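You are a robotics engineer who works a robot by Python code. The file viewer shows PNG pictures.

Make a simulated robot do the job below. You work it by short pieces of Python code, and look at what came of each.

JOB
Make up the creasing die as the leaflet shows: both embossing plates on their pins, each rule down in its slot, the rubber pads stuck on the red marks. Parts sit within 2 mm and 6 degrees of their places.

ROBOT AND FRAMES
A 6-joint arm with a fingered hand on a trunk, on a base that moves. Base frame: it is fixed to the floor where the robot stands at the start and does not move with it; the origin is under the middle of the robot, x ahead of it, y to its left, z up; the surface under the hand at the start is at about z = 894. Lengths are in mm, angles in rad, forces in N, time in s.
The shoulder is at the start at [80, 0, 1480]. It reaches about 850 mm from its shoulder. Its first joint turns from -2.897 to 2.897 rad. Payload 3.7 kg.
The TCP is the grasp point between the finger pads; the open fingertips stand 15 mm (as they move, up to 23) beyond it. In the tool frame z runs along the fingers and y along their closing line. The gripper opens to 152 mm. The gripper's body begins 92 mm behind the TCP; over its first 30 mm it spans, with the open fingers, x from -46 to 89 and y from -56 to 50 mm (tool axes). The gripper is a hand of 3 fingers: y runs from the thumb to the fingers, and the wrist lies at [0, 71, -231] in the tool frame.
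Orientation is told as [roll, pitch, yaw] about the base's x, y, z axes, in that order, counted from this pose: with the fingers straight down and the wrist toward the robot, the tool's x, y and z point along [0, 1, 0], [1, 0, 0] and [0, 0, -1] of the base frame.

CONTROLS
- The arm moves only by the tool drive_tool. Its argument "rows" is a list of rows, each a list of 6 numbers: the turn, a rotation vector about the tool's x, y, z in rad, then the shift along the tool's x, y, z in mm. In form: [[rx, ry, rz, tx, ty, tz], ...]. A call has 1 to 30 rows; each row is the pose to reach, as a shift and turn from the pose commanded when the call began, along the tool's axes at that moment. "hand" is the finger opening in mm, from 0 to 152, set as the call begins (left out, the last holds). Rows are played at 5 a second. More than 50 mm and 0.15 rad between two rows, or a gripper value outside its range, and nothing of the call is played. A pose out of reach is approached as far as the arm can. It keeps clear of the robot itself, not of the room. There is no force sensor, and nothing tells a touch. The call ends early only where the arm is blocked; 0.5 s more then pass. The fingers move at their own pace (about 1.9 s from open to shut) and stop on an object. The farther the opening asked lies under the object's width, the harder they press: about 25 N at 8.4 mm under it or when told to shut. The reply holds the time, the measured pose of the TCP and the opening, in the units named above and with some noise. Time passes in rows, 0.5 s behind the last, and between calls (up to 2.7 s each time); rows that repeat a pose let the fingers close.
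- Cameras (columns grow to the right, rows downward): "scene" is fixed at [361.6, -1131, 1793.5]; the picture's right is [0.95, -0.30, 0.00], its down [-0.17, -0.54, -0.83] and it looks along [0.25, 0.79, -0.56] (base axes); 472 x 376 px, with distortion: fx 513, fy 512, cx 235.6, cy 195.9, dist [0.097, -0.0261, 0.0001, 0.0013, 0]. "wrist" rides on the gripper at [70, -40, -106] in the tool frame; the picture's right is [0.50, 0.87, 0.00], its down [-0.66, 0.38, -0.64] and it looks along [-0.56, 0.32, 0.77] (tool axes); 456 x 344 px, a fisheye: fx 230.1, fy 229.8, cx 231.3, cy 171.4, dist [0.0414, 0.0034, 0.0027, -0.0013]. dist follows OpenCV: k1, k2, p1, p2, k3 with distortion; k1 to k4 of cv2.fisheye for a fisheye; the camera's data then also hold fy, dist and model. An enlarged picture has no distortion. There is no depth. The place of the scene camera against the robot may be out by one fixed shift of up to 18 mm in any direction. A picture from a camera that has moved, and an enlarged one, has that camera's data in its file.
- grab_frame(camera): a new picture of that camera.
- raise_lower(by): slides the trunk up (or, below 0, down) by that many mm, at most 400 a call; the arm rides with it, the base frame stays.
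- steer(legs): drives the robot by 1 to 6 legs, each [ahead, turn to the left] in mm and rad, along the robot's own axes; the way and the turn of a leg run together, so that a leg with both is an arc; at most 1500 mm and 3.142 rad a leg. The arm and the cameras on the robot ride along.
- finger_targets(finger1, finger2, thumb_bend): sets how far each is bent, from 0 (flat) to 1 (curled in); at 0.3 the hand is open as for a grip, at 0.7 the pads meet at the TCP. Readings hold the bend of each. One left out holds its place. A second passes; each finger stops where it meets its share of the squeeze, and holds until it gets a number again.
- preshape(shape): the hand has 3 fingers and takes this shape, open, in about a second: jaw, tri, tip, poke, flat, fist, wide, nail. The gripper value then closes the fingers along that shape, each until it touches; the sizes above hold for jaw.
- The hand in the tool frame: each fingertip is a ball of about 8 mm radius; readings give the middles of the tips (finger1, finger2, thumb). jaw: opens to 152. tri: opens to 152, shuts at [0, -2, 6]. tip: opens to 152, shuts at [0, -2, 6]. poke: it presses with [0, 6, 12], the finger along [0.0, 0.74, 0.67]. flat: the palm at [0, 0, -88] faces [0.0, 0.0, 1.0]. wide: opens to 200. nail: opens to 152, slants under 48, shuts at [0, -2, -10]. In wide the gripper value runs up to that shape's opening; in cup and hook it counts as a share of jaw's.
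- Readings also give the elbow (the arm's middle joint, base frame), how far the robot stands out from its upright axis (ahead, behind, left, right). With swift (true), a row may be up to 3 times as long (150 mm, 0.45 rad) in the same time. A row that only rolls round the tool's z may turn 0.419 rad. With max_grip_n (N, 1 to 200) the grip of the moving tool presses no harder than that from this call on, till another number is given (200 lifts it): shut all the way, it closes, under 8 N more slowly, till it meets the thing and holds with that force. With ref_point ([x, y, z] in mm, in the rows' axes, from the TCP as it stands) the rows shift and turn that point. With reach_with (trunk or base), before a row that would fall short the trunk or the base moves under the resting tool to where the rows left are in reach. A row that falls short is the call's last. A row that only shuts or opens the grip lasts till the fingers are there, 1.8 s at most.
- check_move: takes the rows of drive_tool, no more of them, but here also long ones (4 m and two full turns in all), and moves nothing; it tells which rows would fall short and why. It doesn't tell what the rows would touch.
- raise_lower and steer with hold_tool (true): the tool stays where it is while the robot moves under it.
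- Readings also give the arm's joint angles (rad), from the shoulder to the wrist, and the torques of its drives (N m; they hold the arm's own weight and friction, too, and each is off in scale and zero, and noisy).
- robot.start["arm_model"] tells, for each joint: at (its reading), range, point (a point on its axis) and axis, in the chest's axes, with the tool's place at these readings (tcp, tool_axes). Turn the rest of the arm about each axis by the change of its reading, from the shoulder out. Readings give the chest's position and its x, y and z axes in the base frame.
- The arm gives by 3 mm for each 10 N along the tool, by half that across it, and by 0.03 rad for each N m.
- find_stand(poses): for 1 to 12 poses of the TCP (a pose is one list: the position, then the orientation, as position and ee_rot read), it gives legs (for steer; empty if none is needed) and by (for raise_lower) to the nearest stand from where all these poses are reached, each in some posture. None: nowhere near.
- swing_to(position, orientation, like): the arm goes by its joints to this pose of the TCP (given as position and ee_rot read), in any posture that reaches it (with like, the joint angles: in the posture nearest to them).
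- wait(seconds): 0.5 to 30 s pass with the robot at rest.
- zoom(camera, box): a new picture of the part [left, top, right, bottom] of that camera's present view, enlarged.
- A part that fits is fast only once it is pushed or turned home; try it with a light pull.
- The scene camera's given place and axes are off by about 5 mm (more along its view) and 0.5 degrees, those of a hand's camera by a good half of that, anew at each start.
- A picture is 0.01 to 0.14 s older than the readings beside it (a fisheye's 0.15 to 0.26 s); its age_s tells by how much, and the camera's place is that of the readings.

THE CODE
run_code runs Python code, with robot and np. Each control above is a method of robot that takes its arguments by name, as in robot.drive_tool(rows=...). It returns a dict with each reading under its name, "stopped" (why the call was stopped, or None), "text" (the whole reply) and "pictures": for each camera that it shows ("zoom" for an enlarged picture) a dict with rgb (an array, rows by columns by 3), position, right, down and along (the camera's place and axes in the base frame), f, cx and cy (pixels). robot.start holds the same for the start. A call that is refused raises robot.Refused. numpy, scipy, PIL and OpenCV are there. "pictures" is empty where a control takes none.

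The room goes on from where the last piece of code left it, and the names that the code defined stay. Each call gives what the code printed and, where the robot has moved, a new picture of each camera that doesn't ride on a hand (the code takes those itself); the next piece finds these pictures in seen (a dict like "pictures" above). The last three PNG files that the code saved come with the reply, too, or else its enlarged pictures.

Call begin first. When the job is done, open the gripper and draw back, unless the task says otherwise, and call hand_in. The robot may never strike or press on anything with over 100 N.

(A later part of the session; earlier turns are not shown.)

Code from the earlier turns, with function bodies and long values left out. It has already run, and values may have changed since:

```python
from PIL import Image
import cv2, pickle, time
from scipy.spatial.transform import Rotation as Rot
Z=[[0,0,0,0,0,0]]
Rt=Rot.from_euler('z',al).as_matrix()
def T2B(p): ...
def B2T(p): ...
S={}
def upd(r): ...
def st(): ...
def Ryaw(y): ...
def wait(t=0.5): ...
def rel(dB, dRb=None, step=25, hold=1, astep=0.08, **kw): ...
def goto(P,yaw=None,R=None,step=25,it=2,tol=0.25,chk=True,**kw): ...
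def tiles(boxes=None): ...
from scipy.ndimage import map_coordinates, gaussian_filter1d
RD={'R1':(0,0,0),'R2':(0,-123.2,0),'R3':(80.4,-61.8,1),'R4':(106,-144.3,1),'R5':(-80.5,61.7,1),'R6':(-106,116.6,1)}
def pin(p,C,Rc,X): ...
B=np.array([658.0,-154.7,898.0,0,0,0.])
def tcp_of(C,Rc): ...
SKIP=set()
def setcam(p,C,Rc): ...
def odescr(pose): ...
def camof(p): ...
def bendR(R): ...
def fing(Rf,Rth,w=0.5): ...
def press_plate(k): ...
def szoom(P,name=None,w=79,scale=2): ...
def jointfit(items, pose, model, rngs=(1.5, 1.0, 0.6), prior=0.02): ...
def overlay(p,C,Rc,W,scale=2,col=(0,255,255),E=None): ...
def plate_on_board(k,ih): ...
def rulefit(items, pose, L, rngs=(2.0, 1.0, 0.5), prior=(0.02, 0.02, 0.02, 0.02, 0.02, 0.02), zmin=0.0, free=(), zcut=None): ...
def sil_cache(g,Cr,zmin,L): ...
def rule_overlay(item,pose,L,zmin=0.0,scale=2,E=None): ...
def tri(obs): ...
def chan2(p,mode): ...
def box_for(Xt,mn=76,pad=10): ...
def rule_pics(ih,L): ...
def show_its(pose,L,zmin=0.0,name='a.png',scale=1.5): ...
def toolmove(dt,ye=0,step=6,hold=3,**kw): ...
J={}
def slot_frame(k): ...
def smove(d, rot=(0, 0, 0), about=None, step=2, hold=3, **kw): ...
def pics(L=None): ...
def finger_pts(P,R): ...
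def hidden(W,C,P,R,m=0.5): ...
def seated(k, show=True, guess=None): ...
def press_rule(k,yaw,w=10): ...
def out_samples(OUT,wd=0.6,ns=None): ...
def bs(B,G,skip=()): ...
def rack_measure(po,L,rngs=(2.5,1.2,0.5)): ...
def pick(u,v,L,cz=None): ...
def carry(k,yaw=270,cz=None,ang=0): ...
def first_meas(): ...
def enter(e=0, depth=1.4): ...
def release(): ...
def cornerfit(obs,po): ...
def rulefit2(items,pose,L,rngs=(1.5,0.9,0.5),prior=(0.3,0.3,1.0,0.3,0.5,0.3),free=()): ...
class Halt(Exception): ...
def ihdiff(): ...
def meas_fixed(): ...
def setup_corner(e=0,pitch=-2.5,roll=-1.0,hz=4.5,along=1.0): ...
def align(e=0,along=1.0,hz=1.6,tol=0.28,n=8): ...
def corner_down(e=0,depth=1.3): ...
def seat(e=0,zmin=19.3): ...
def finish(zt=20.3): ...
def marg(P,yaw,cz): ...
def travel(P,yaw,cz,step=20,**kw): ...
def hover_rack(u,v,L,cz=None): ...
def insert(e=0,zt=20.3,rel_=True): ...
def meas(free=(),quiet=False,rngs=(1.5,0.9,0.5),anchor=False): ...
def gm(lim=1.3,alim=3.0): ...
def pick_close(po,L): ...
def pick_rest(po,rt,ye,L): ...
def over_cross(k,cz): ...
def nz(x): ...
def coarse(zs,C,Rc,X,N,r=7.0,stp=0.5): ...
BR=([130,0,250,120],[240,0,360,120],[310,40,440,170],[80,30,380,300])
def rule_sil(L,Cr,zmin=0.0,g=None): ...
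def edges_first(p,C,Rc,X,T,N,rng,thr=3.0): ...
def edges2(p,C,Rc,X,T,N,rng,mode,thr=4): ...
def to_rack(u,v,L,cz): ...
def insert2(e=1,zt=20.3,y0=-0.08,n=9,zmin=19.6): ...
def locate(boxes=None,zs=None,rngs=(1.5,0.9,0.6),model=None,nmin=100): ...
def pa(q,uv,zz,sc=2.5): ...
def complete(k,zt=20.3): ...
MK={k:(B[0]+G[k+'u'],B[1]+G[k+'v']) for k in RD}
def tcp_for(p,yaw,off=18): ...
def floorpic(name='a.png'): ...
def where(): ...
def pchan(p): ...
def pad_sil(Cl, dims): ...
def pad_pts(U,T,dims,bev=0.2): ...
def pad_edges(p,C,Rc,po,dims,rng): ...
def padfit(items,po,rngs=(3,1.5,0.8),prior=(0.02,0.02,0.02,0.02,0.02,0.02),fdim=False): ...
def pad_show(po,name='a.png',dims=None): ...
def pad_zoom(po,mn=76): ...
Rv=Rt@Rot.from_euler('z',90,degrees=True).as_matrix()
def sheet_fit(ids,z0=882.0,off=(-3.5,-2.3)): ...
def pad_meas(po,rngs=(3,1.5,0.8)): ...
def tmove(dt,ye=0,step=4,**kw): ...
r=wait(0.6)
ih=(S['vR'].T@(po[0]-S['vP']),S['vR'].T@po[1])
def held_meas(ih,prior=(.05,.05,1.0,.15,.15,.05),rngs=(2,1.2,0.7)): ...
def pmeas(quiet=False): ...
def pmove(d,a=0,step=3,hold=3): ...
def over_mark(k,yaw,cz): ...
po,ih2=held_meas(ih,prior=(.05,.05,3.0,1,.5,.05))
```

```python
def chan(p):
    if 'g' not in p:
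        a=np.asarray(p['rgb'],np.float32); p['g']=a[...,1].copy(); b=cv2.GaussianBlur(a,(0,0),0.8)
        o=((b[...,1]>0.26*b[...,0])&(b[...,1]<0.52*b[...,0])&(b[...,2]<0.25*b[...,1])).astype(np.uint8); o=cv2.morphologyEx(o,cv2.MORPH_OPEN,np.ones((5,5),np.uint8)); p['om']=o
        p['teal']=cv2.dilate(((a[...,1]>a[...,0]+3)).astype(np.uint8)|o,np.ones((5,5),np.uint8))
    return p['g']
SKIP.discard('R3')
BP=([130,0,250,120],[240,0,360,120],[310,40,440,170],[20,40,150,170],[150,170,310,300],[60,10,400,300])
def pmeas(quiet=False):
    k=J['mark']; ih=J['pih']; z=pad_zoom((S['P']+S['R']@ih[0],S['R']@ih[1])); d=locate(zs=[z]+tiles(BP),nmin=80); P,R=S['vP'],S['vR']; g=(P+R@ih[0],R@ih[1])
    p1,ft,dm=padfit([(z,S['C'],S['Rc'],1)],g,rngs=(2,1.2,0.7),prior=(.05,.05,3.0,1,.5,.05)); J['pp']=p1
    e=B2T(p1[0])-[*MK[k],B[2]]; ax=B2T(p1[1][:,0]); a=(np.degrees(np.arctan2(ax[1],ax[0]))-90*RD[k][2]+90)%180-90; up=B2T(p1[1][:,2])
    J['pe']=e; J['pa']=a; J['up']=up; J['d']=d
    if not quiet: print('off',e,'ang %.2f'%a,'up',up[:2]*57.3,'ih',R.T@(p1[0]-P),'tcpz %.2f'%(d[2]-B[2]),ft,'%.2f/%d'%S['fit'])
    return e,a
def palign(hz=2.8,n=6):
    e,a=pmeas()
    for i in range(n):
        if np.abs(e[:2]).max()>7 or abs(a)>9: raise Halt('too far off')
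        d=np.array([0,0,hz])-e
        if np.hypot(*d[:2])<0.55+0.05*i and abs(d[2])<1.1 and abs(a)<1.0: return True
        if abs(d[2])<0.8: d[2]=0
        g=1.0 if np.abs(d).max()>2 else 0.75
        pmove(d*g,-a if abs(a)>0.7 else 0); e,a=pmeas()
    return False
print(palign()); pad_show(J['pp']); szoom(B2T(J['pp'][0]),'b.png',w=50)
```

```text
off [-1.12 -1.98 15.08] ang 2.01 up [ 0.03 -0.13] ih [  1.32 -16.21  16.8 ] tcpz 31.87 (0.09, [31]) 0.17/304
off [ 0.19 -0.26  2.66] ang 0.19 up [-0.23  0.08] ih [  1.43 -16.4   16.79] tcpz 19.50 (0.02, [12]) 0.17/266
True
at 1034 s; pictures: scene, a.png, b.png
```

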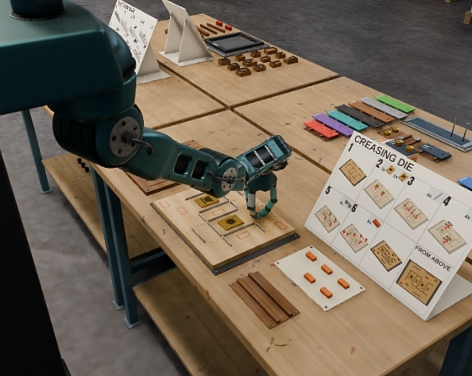

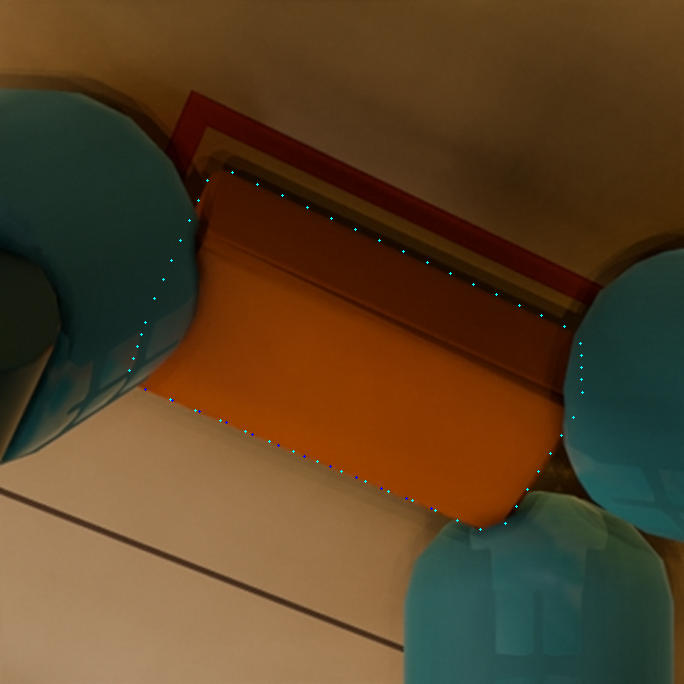

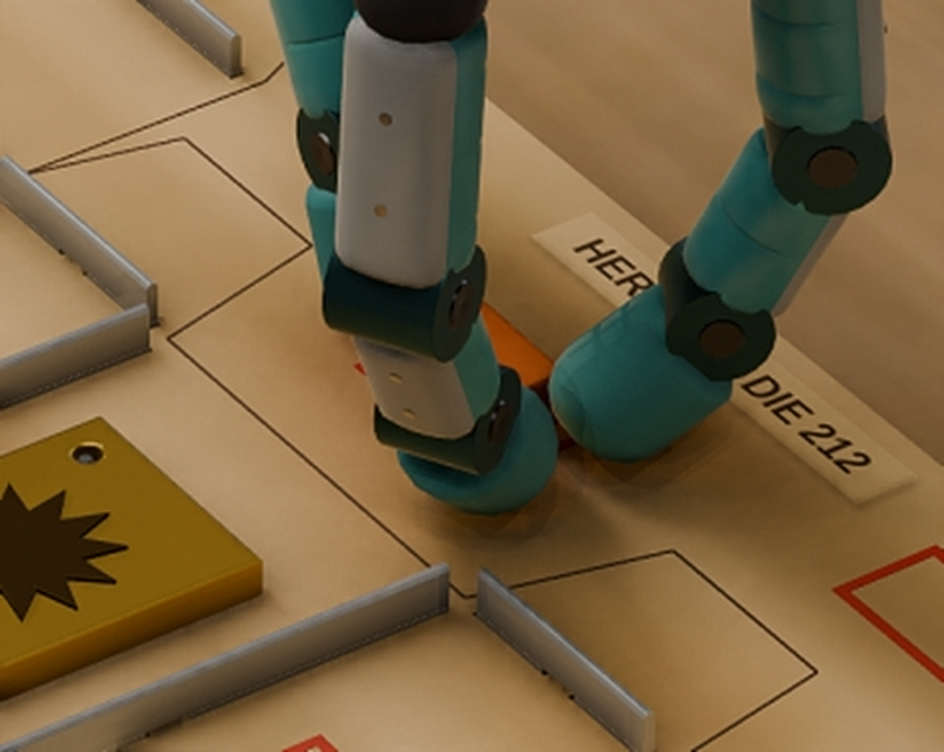

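```python
J['pih']=(np.array([1.35,-16.2,16.8]),J['pih'][1])
def pmeas(quiet=False,upd_=False):
    k=J['mark']; ih=J['pih']; z=pad_zoom((S['P']+S['R']@ih[0],S['R']@ih[1])); d=locate(zs=[z]+tiles(BP),nmin=80); P,R=S['vP'],S['vR']; g=(P+R@ih[0],R@ih[1])
    p1,ft,dm=padfit([(z,S['C'],S['Rc'],1)],g,rngs=(2,1.2,0.7),prior=(.05 if upd_ else 1.5,.05,3.0,1,.5,.05)); J['pp']=p1
    if upd_ and ft[1][0]>24: J['pih']=(R.T@(p1[0]-P),R.T@p1[1])
    e=B2T(p1[0])-[*MK[k],B[2]]; ax=B2T(p1[1][:,0]); a=(np.degrees(np.arctan2(ax[1],ax[0]))-90*RD[k][2]+90)%180-90; up=B2T(p1[1][:,2])
    J['pe']=e; J['pa']=a; J['up']=up; J['d']=d
    if not quiet: print('off',e,'ang %.2f'%a,'up',up[:2]*57.3,'ih',R.T@(p1[0]-P),'tcpz %.2f'%(d[2]-B[2]),ft,'%.2f/%d'%S['fit'],'tq %.1f'%S['r']['joint torques'][3])
    return e,a
def pdown(n=7):
    e,a=J['pe'],J['pa']; lag=0
    for i in range(n):
        off=np.hypot(*e[:2])
        if off>3: raise Halt('off the mark')
        if e[2]>0.9 and off>0.7: d=np.r_[-0.7*e[:2],0]
        else: d=np.array([0,0,-1.1])
        z0=e[2]; pmove(d,step=1); e,a=pmeas(); lag=max(0,lag+(e[2]-z0)-d[2])
        if e[2]<0.9 and (lag>0.7 or e[2]<-0.3): return True
    return False
print(pdown()); pad_show(J['pp'])
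```

```text
off [ 0.35 -0.29  1.51] ang 0.13 up [-0.18  0.12] ih [  1.45 -16.2   16.8 ] tcpz 18.37 (0.01, [14]) 0.19/269 tq 7.5
off [ 1.33 -0.82  0.73] ang 0.10 up [-0.21  0.11] ih [  1.47 -16.2   16.8 ] tcpz 17.59 (0.01, [12]) 0.18/261 tq 7.0
off [ 1.21 -0.85  0.55] ang -0.00 up [-0.16  0.11] ih [  1.46 -16.2   16.8 ] tcpz 17.41 (0.01, [12]) 0.18/256 tq 6.3
True
at 1037 s; pictures: scene, a.png
```

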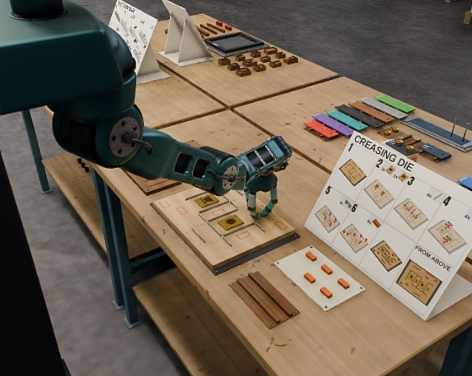

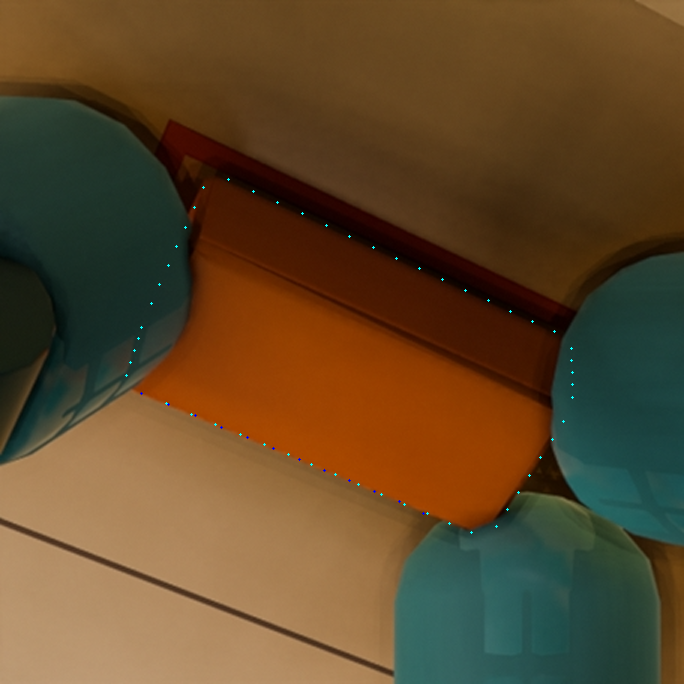

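```python
pmove([-0.8,0.7,1.0],step=1); e,a=pmeas(); pad_show(J['pp']); print(S['r']['fingertips'])
```

```text
off [ 0.17 -0.24  1.23] ang 0.19 up [-0.15  0.12] ih [  1.49 -16.2   16.8 ] tcpz 18.09 (0.01, [12]) 0.20/271 tq 6.6
[[9.6, 5.7, 7.0], [-9.3, 5.9, 7.2], [0.6, -35.8, 6.4]]
at 1038 s; pictures: scene, a.png
```

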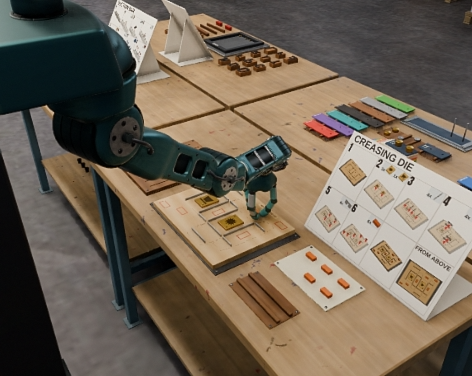

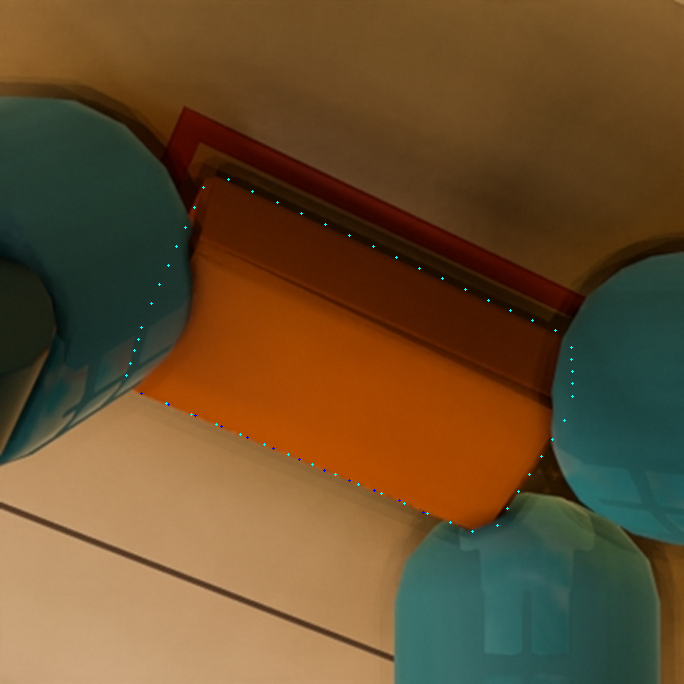

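```python
pmove([-0.5,0.35,-1.0],step=1); e,a=pmeas(); pad_show(J['pp']); print(S['r']['fingertips'])
```

```text
off [-0.59  0.39  0.64] ang 0.05 up [-0.2   0.09] ih [  1.45 -16.2   16.8 ] tcpz 17.50 (0.03, [14]) 0.20/271 tq 6.8
[[9.6, 5.7, 7.0], [-9.3, 5.9, 7.2], [0.6, -35.8, 6.4]]
at 1039 s; pictures: scene, a.png
```

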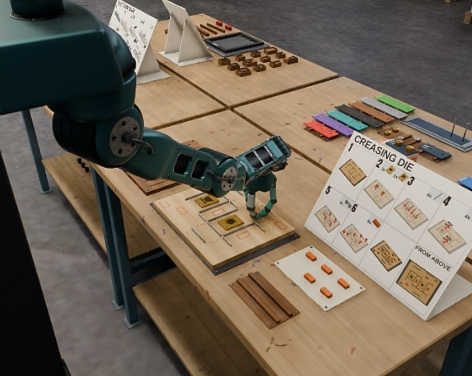

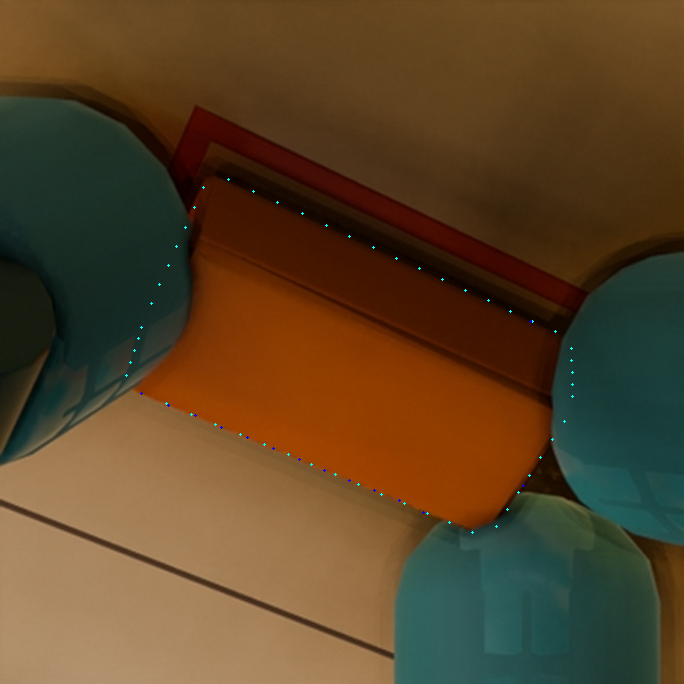

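```python
def pad_on(k,show=True,scene=True):
    Rk=Rv if RD[k][2] else Rt; g=(T2B([*MK[k],B[2]]),Rk); z=pad_zoom(g); d=locate(zs=[z]+tiles(BP),nmin=80)
    its=[(z,S['C'],S['Rc'],1)]
    p1,ft,dm=padfit(its,g,rngs=(3,2,1.2,0.7),prior=(.02,.02,30,30,30,.02)); o=odescr(p1); e=o[:3]-[*MK[k],B[2]]; a=(o[5]-90*RD[k][2]+90)%180-90
    print(k,'lies at',e[:2],'ang %.2f'%a,ft,'tcpz %.2f'%(d[2]-B[2]),'%.2f/%d'%S['fit'])
    if show: pad_show(p1)
    return p1,e,a
fing(14,43); rel([0,0,3],step=1.5,hold=0); rel([0,0,15],step=5,hold=3)
p1,e,a=pad_on('R3'); szoom([*MK['R3'],B[2]],'b.png',w=50)
```

```text
tips [[11.9, 6.8, 5.9], [-12.1, 6.5, 7.6], [-0.7, -45.8, 7.1]] [0.67, 0.67, 0.51]
R3 lies at [-0.88  1.88] ang -0.98 (0.03, [33]) tcpz 34.55 0.19/283
at 1043 s; pictures: scene, a.png, b.png
```

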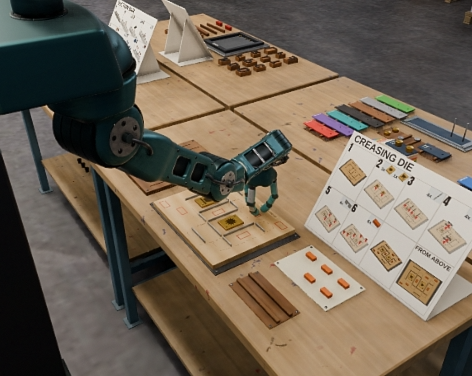

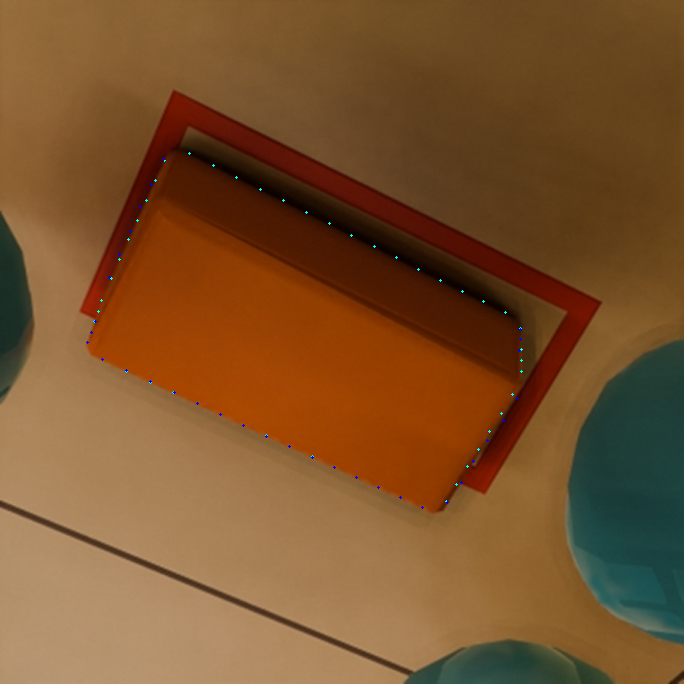

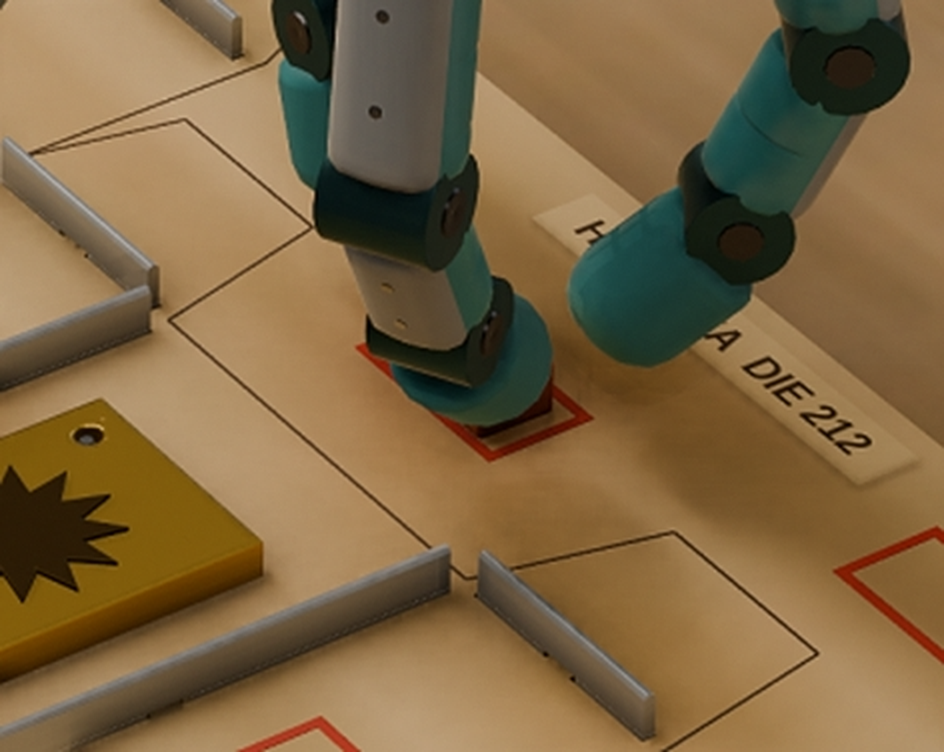

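```python
PV=np.array([1.1,-17.7,17.4])  # where a pad lies in the tool frame after the thumb has let go
def hand_err(k):
    P,R=S['vP'],S['vR']; e=B2T(P+R@PV)-[*MK[k],B[2]]; ax=B2T(R@J['pih'][1][:,0]); a=(np.degrees(np.arctan2(ax[1],ax[0]))-90*RD[k][2]+90)%180-90
    print('hand off',e,'ang %.2f'%a); return e,a
fing(13,47)
p1,e,a=pad_on('R3',False); h,ha=hand_err('R3')
rel(np.array([0,-1.0,1.6])-h,step=3,hold=3); p1,e,a=pad_on('R3'); h,ha=hand_err('R3'); print(S['vR'].T@(p1[0]-S['vP']))
```

```text
tips [[11.9, 7.5, 6.8], [-12.0, 7.2, 5.5], [0.0, -47.9, 7.4]] [0.67, 0.67, 0.49]
R3 lies at [-0.89  1.91] ang -0.94 (0.04, [31]) tcpz 34.65 0.18/295
hand off [-0.79  0.88 17.18] ang -0.73
R3 lies at [-0.84  1.82] ang -1.16 (0.02, [29]) tcpz 19.47 0.20/265
hand off [ 0.01 -0.52  2.02] ang -0.74
[  0.17 -20.01  19.41]
at 1047 s; pictures: scene, a.png
```

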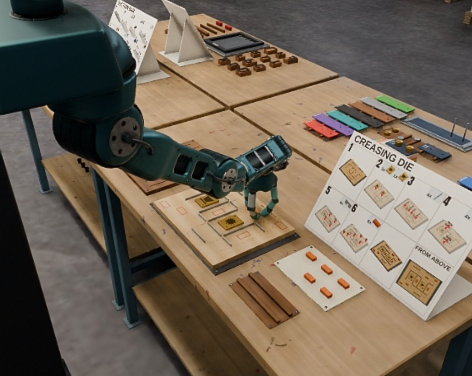

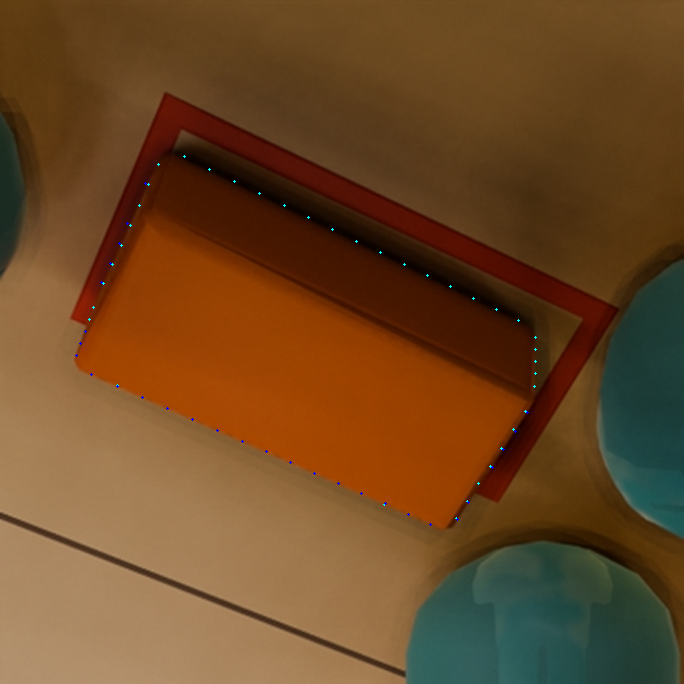

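```python
rel([0,0.3,-1.3],step=1,hold=3,max_grip_n=4); p1,e,a=pad_on('R3',False); h,ha=hand_err('R3')
fing(10,47); r=upd(robot.finger_targets(thumb_bend=bendR(38.5))); r=wait(0.8); print(r['fingertips'])
p1,e,a=pad_on('R3'); h,ha=hand_err('R3'); print(S['vR'].T@(p1[0]-S['vP']))
```

```text
R3 lies at [-0.87  1.83] ang -1.18 (0.02, [27]) tcpz 17.90 0.20/262
hand off [-0.37 -0.5   0.42] ang -0.70
tips [[8.9, 4.9, 7.0], [-9.2, 5.3, 5.8], [0.0, -47.9, 7.4]] [0.69, 0.69, 0.49]
[[9.3, 4.5, 6.2], [-9.5, 5.9, 5.4], [0.0, -38.0, 6.1]]
R3 lies at [-1.28  0.04] ang -1.80 (0.02, [17]) tcpz 17.85 0.19/266
hand off [-0.35 -0.58  0.39] ang -0.73
[  0.15 -18.29  17.79]
at 1051 s; pictures: scene, a.png
```

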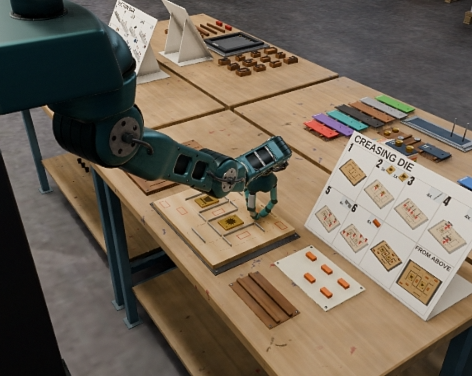

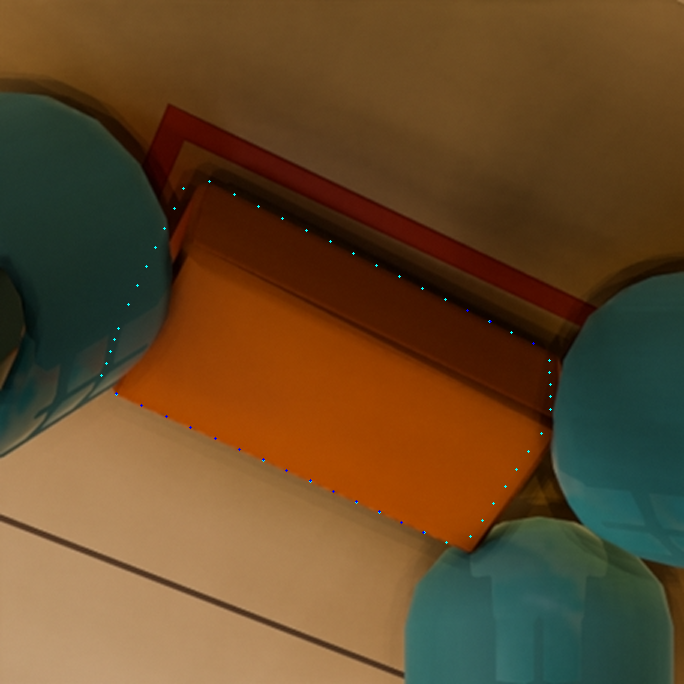

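```python
def pchan(p):
    if 'or2' not in p:
        a=cv2.GaussianBlur(np.asarray(p['rgb'],np.float32),(0,0),0.7); chan(p); r=(a[...,1]+1)/(a[...,0]+2)
        p['or2']=100*np.clip(np.minimum((0.60-r)/0.14,(r-0.17)/0.11),0,1)
        p['tl']=cv2.dilate(((a[...,1]>a[...,0]+2)&(a[...,0]<110)).astype(np.uint8),np.ones((5,5),np.uint8))
    return p['or2']
p1,e,a=pad_on('R3'); Image.fromarray((pchan(S['pits'][0][0])*2.5).astype(np.uint8)).resize((684,684)).save('b.png')
```

```text
R3 lies at [ 1.39 -1.08] ang 0.24 (0.02, [20]) tcpz 17.84 0.19/269
at 1051 s; pictures: a.png, b.png
```

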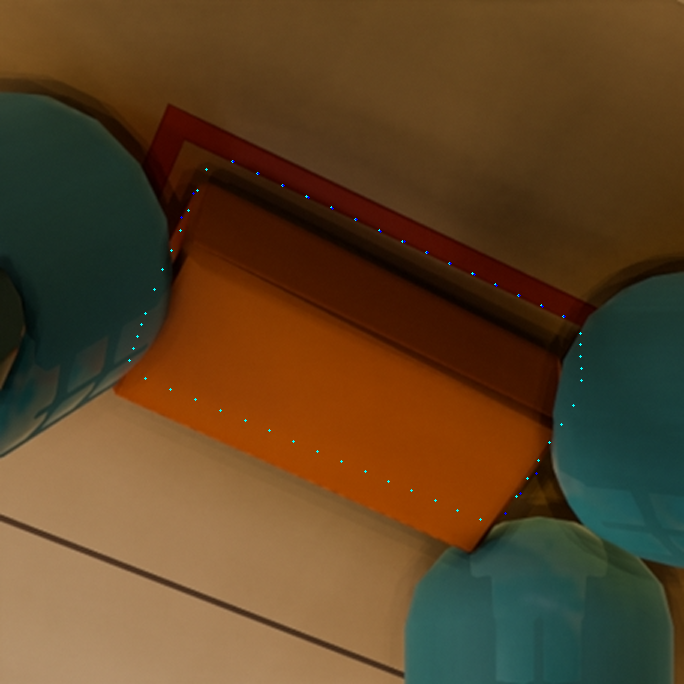

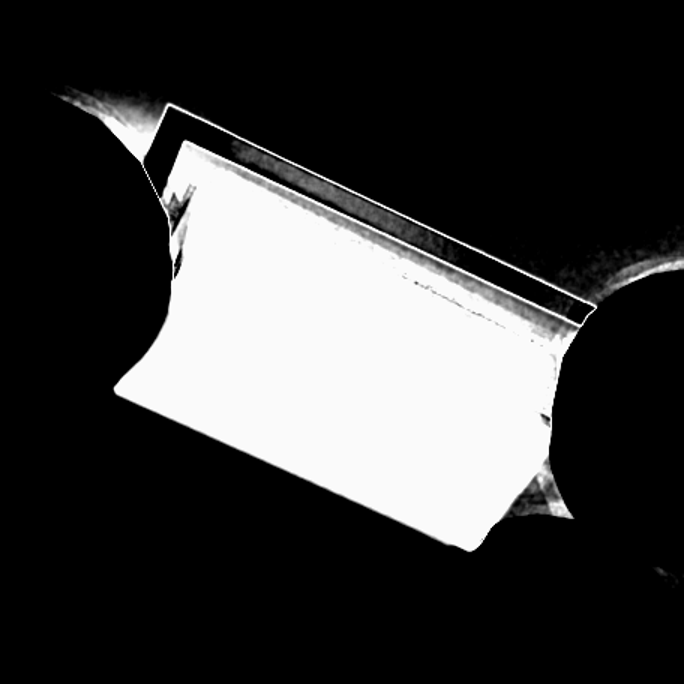

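```python
def pchan(p):
    if 'or3' not in p:
        a=cv2.GaussianBlur(np.asarray(p['rgb'],np.float32),(0,0),0.7); chan(p)
        g=np.minimum(a[...,0]-1.5*a[...,1],3*a[...,1]-0.55*a[...,0]); p['or3']=cv2.morphologyEx(np.maximum(g,0),cv2.MORPH_OPEN,np.ones((4,4),np.uint8)[:3,:3])
        p['tl']=cv2.dilate(((a[...,1]>a[...,0]+2)&(a[...,0]<110)).astype(np.uint8),np.ones((5,5),np.uint8))
    return p['or3']
def pad_edges(p,C,Rc,po,dims,rng):
    g=pchan(p); H,W=g.shape; t,Ro=po; U,T,N=pad_sil(Ro.T@(C-t),dims); X=pad_pts(U,T,dims)@Ro.T+t
    uv=pin(p,C,Rc,X); tt=pin(p,C,Rc,X+0.1*T@Ro.T)-uv; tt/=np.linalg.norm(tt,axis=1,keepdims=True); nn=np.c_[-tt[:,1],tt[:,0]]
    cen=pin(p,C,Rc,(t+Ro@[0,0,dims[2]/2])[None]); nn*=np.sign(((uv-cen)*nn).sum(1))[:,None]; ppm=p['f']/((X-C)@Rc[:,2]); out=[]
    for i in range(len(X)):
        r=max(2.5,rng*ppm[i]); ss=np.arange(-r-5,r+5.01,0.25); pts=uv[i]+ss[:,None]*nn[i]
        if pts.min()<1 or pts[:,0].max()>W-2 or pts[:,1].max()>H-2: continue
        pr=map_coordinates(g,[pts[:,1],pts[:,0]],order=1); d=-gaussian_filter1d(pr,4,order=1,mode='nearest')*4
        js=[j for j in range(20,len(d)-20) if d[j]>2.0 and d[j]>=d[j-1] and d[j]>d[j+1] and pr[j-20:j-6].mean()>20 and pr[j+8:j+20].mean()<0.45*pr[j-20:j-6].mean()]
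        if not js: continue
        j=js[0]; q=pts[j-4:j+12]
        if p['tl'][q[:,1].astype(int),q[:,0].astype(int)].any(): continue
        out.append([*U[i],*T[i],*pts[j],*nn[i],ppm[i]])
    return np.array(out).reshape(-1,11)
p1,e,a=pad_on('R3'); Image.fromarray(np.clip(pchan(S['pits'][0][0])*4,0,255).astype(np.uint8)).resize((684,684)).save('b.png')
```

```text
R3 lies at [-1.35 -0.98] ang -1.84 (0.02, [35]) tcpz 17.84 0.20/265
at 1051 s; pictures: a.png, b.png
```

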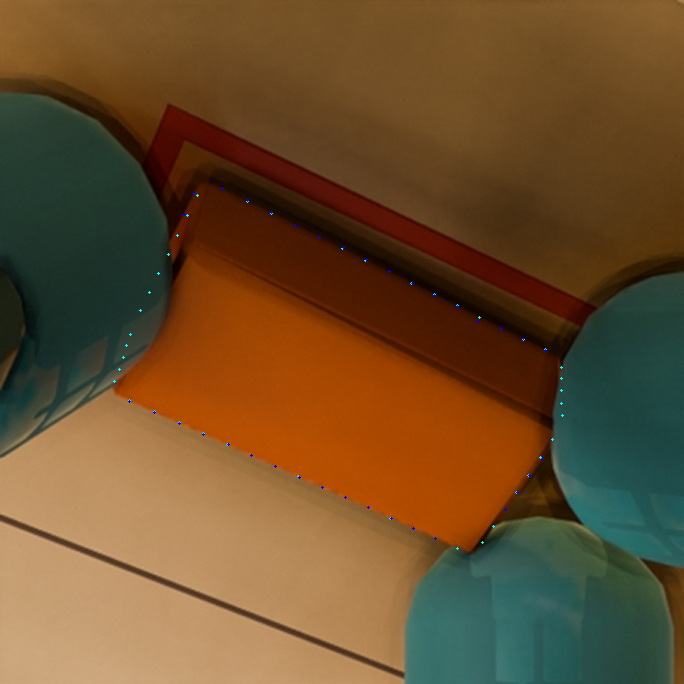

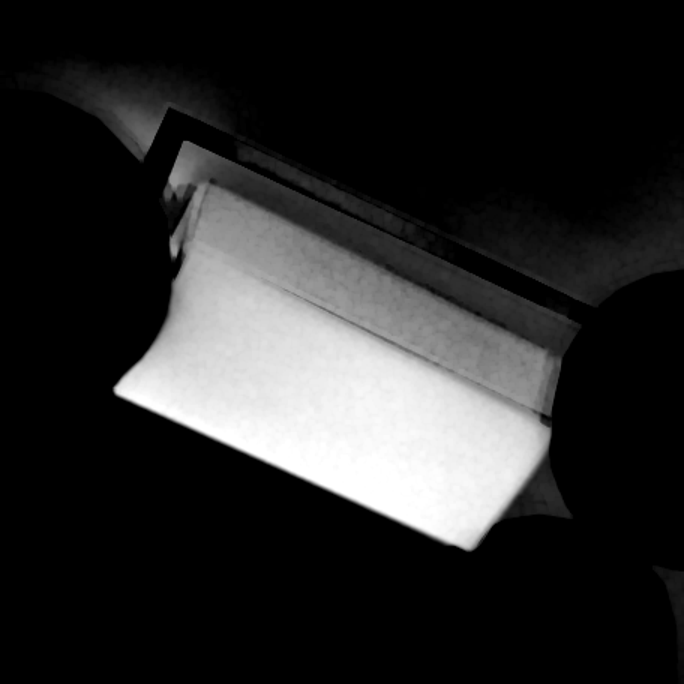

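```python
def pslide(k,bias=0.3,n=5,tol=0.55):
    for i in range(n+1):
        p1,e,a=pad_on(k); J['pp']=p1; d=-e[:2]+bias*B2T(S['vR'][:,1])[:2]
        if (np.hypot(*d)<tol+0.04*i and abs(a)<1.6) or i==n: return e,a
        if np.hypot(*d)>4: raise Halt('too far')
        pmove([*(0.8*d),0],-0.8*a if abs(a)>1.0 else 0,step=1)
pslide('R3')
```

```text
R3 lies at [-1.34 -1.03] ang -1.81 (0.03, [36]) tcpz 17.84 0.20/276
R3 lies at [-0.92  0.27] ang 0.27 (0.02, [33]) tcpz 17.59 0.17/255
R3 lies at [0.85 0.93] ang 0.41 (0.02, [25]) tcpz 17.65 0.19/242
R3 lies at [0.2  0.16] ang 0.36 (0.03, [30]) tcpz 17.56 0.20/254
at 1054 s; pictures: scene, a.png
```

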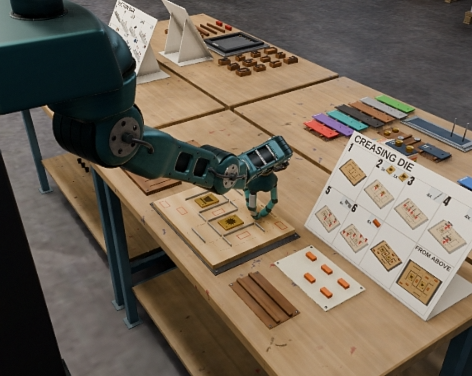

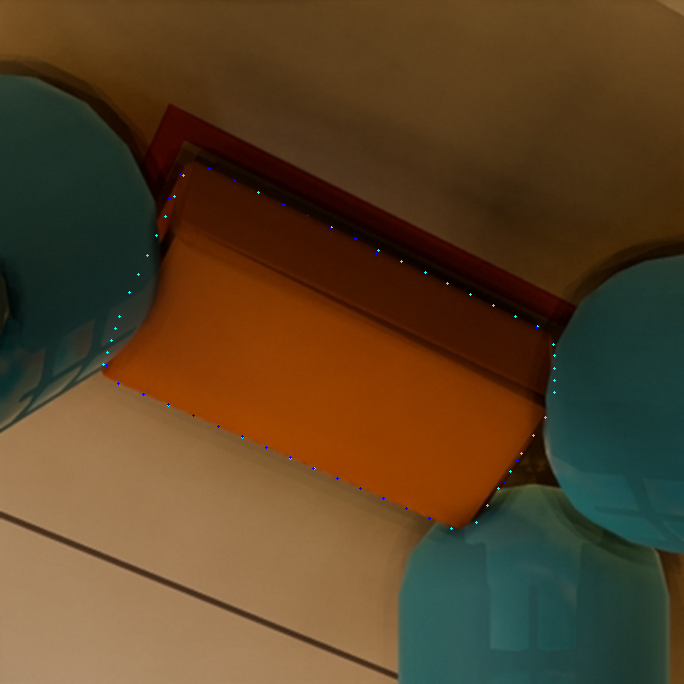

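```python
fing(13,44); p1,e,a=pad_on('R3',False); rel([0,0,3],step=1.5,hold=0); rel([0,0,13],step=5,hold=3)
p1,e,a=pad_on('R3')
```

```text
tips [[11.9, 7.3, 5.6], [-13.1, 7.2, 7.3], [0.1, -45.4, 5.9]] [0.67, 0.66, 0.5]
R3 lies at [0.66 0.82] ang -0.72 (0.08, [41]) tcpz 17.48 0.22/245
R3 lies at [0.66 0.82] ang -0.87 (0.03, [37]) tcpz 32.79 0.19/259
at 1057 s; pictures: scene, a.png
```

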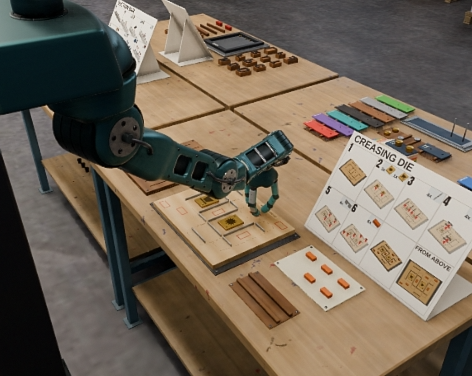

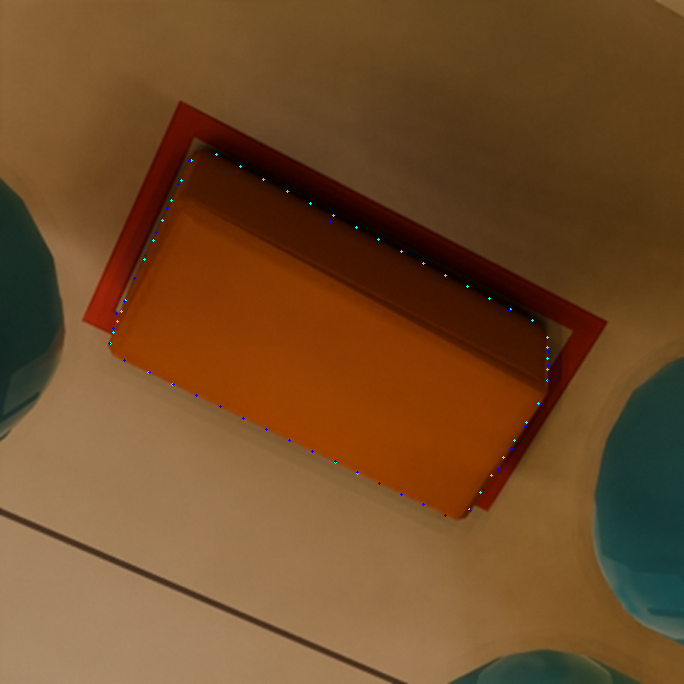

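```python
def around(k,y=-20.0,hz=18.0):
    for i in range(3):
        p1,e,a=pad_on(k,False); t=S['vR'].T@(p1[0]-S['vP']); d=t-[0.3,y,hz]
        if abs(d[2])<0.7 and np.abs(d[:2]).max()<1.2: break
        if d[2]>6: d[2]-=1.2
        tmove(d,step=3)
    print('in tool',t)
fing(10,47); around('R3')
r=upd(robot.finger_targets(thumb_bend=bendR(38.5))); r=wait(0.6); print(r['fingertips'])
pslide('R3',bias=0.5)
for Rth in (40.5,42.5,45):
    r=upd(robot.finger_targets(thumb_bend=bendR(Rth))); print(r['fingertips']); r=wait(0.5); p1,e,a=pad_on('R3')
```

```text
tips [[8.7, 4.8, 5.9], [-9.9, 4.5, 6.3], [0.1, -47.6, 6.2]] [0.69, 0.69, 0.49]
R3 lies at [0.66 0.8 ] ang -0.84 (0.04, [40]) tcpz 32.79 0.21/261
R3 lies at [0.67 0.85] ang -0.78 (0.05, [41]) tcpz 20.47 0.22/256
R3 lies at [0.64 0.8 ] ang -1.02 (0.08, [41]) tcpz 17.26 0.20/240
in tool [ -0.55 -20.24  17.17]
[[8.7, 4.8, 5.9], [-9.9, 4.5, 6.3], [-0.4, -37.8, 6.0]]
R3 lies at [ 0.62 -1.12] ang -0.03 (0.06, [25]) tcpz 18.24 0.18/251
R3 lies at [ 0.6  -1.09] ang -0.33 (0.08, [32]) tcpz 18.48 0.21/254
R3 lies at [-0.18  0.36] ang -0.21 (0.07, [31]) tcpz 18.14 0.22/256
R3 lies at [-0.14  0.26] ang -0.36 (0.07, [35]) tcpz 18.18 0.21/260
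R3 lies at [-0.03 -1.02] ang -0.90 (0.09, [32]) tcpz 18.03 0.18/254
[[8.7, 5.2, 6.6], [-9.9, 4.5, 6.3], [0.6, -41.7, 6.0]]
R3 lies at [ 0.26 -0.26] ang -0.80 (0.09, [40]) tcpz 18.02 0.18/249
[[8.7, 5.2, 6.6], [-9.9, 4.5, 6.3], [-0.5, -41.7, 6.5]]
R3 lies at [ 0.4  -0.31] ang -0.88 (0.01, [26]) tcpz 18.04 0.18/246
[[8.7, 5.2, 6.6], [-9.9, 4.5, 6.3], [-0.2, -46.6, 5.1]]
R3 lies at [ 0.4  -0.09] ang -1.07 (0.03, [34]) tcpz 18.02 0.18/256
at 1072 s; pictures: scene, a.png
```

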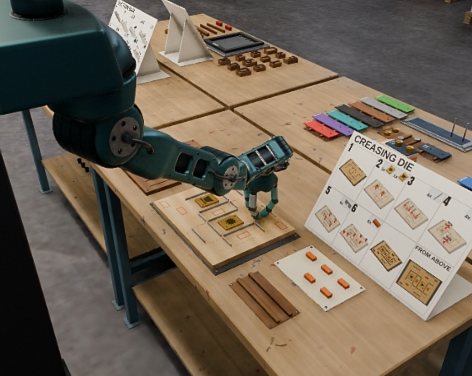

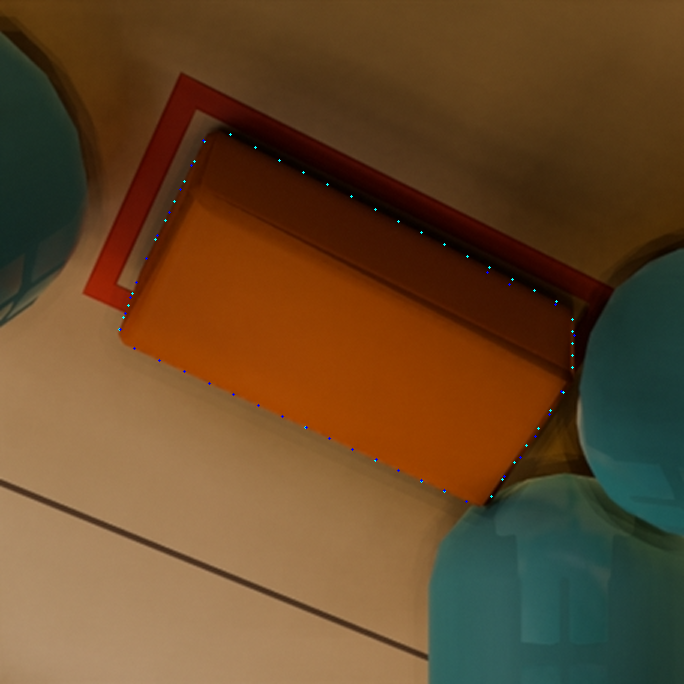

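```python
def pad_press(k,yaw,deep=5.5):
    upd(robot.drive_tool(rows=Z*4,hand=0,max_grip_n=14)); R=Ryaw(yaw); tgt=np.r_[MK[k],B[2]+29.0]+B2T(R[:,1])*8.0
    d=locate(BP,nmin=80); dr=Rot.from_matrix(R@S['vR'].T).as_rotvec(); rel(tgt-d[:3],B2T(dr)*(np.abs(B2T(dr))>0.008),step=4,hold=3); d=locate(BP,nmin=80)
    for i in range(2):
        e=tgt-d[:3]
        if np.abs(e[:2]).max()<0.9 and abs(e[2])<1.0: break
        rel(0.8*e,hold=3); d=locate(BP,nmin=80)
    d0=d.copy(); tq0=S['r']['joint torques'][3]; dz=B[2]+27.0-deep-d[2]
    rel([0,0,dz],step=abs(dz)/2+0.01,hold=7); d=locate(BP,nmin=80)
    print('press: from',d0[:3]-tgt+[0,0,29],'to',d[:3]-tgt+[0,0,29],'tq %.1f -> %.1f'%(tq0,S['r']['joint torques'][3]),S['r'].get('stopped'))
    szoom([*MK[k],B[2]+8],'b.png',w=50)
    rel([0,0,-dz+2],step=5,hold=1); rel([0,0,6],step=6,hold=0,hand=50); upd(robot.drive_tool(rows=Z*4)); wait(0.5)
    return pad_on(k)
tmove([0,2.0,0],step=1); rel([0,0,3],step=1.5,hold=0); rel([0,0,14],step=5,hold=3); p1,e,a=pad_on('R3')
if np.hypot(*e[:2])<0.9: p1,e,a=pad_press('R3',270)
```

```text
R3 lies at [ 0.38 -0.13] ang -0.86 (0.05, [42]) tcpz 34.17 0.20/266
press: from [ 0.09 -0.16 29.63] to [-0.13 -0.48 27.44] tq 8.1 -> 4.2 None
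R3 lies at [ 0.39 -0.13] ang -0.83 (0.05, [42]) tcpz 37.61 0.25/313
at 1085 s; pictures: scene, b.png, a.png
```

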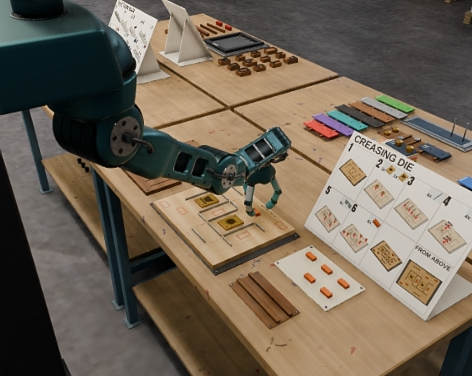

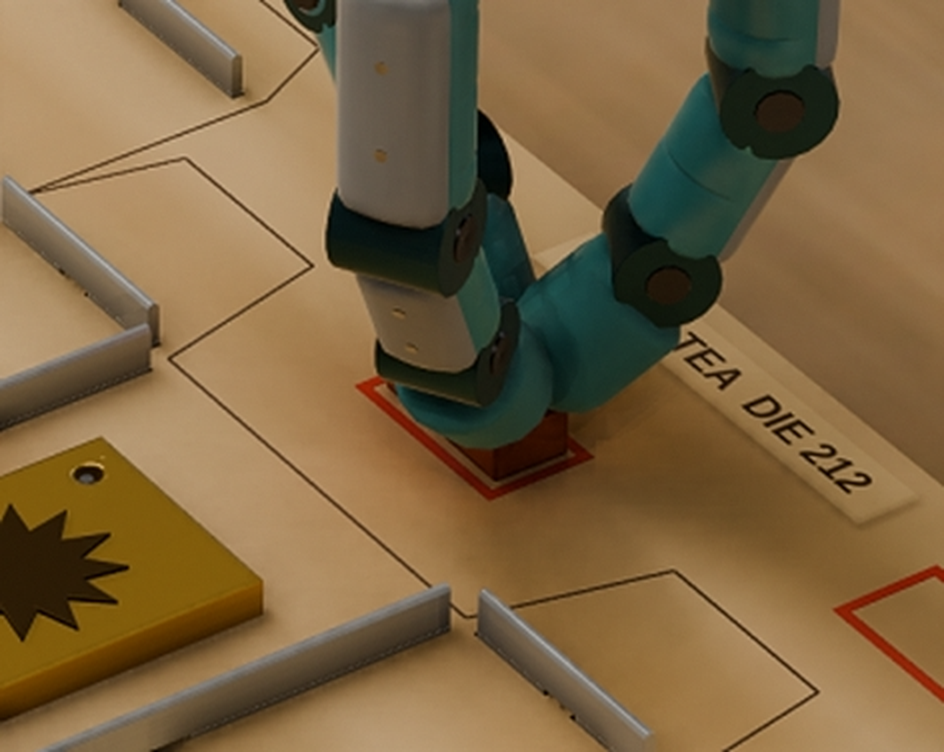

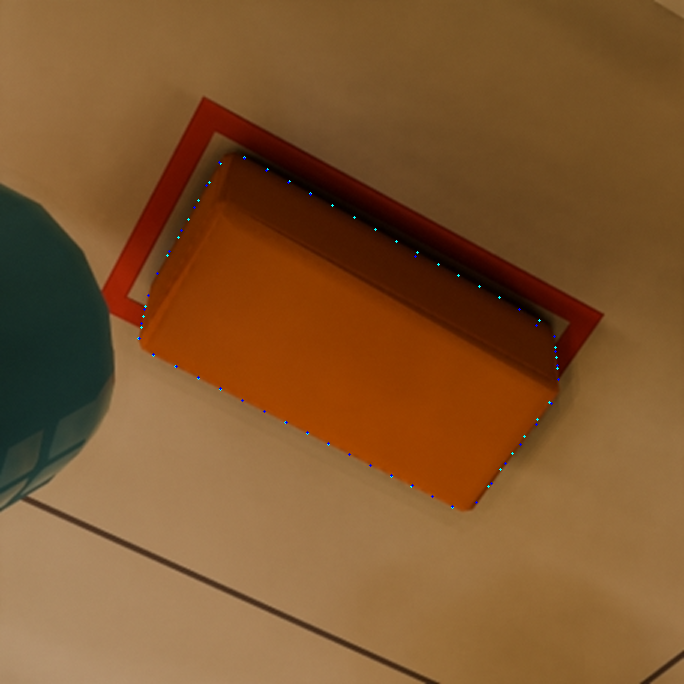

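```python
upd(robot.drive_tool(rows=Z,max_grip_n=3)); fing(10,48); around('R3',y=-19.8,hz=18.3)
r=upd(robot.finger_targets(thumb_bend=bendR(38.5))); r=wait(0.8); print(r['fingertips']); p1,e,a=pad_on('R3')
r=upd(robot.finger_targets(thumb_bend=bendR(47))); r=wait(0.5); p1,e,a=pad_on('R3'); print(S['vR'].T@(p1[0]-S['vP']))
```

```text
tips [[25.1, 14.1, 8.0], [-25.8, 13.6, 8.3], [0.1, -46.2, 6.2]] [0.59, 0.59, 0.5]
R3 lies at [ 0.38 -0.13] ang -0.82 (0.04, [47]) tcpz 37.53 0.25/324
R3 lies at [ 0.43 -0.14] ang -0.94 (0.05, [40]) tcpz 19.39 0.21/261
R3 lies at [ 0.41 -0.12] ang -0.88 (0.04, [39]) tcpz 18.21 0.21/249
in tool [  0.82 -19.96  18.11]
[[10.0, 6.4, 6.8], [-8.8, 4.7, 6.1], [-0.5, -38.2, 5.7]]
R3 lies at [ 0.53 -2.4 ] ang 1.33 (0.03, [24]) tcpz 18.39 0.20/254
R3 lies at [ 0.45 -1.22] ang 1.47 (0.07, [39]) tcpz 18.32 0.20/264
[  0.79 -18.86  18.23]
at 1094 s; pictures: scene, a.png
```

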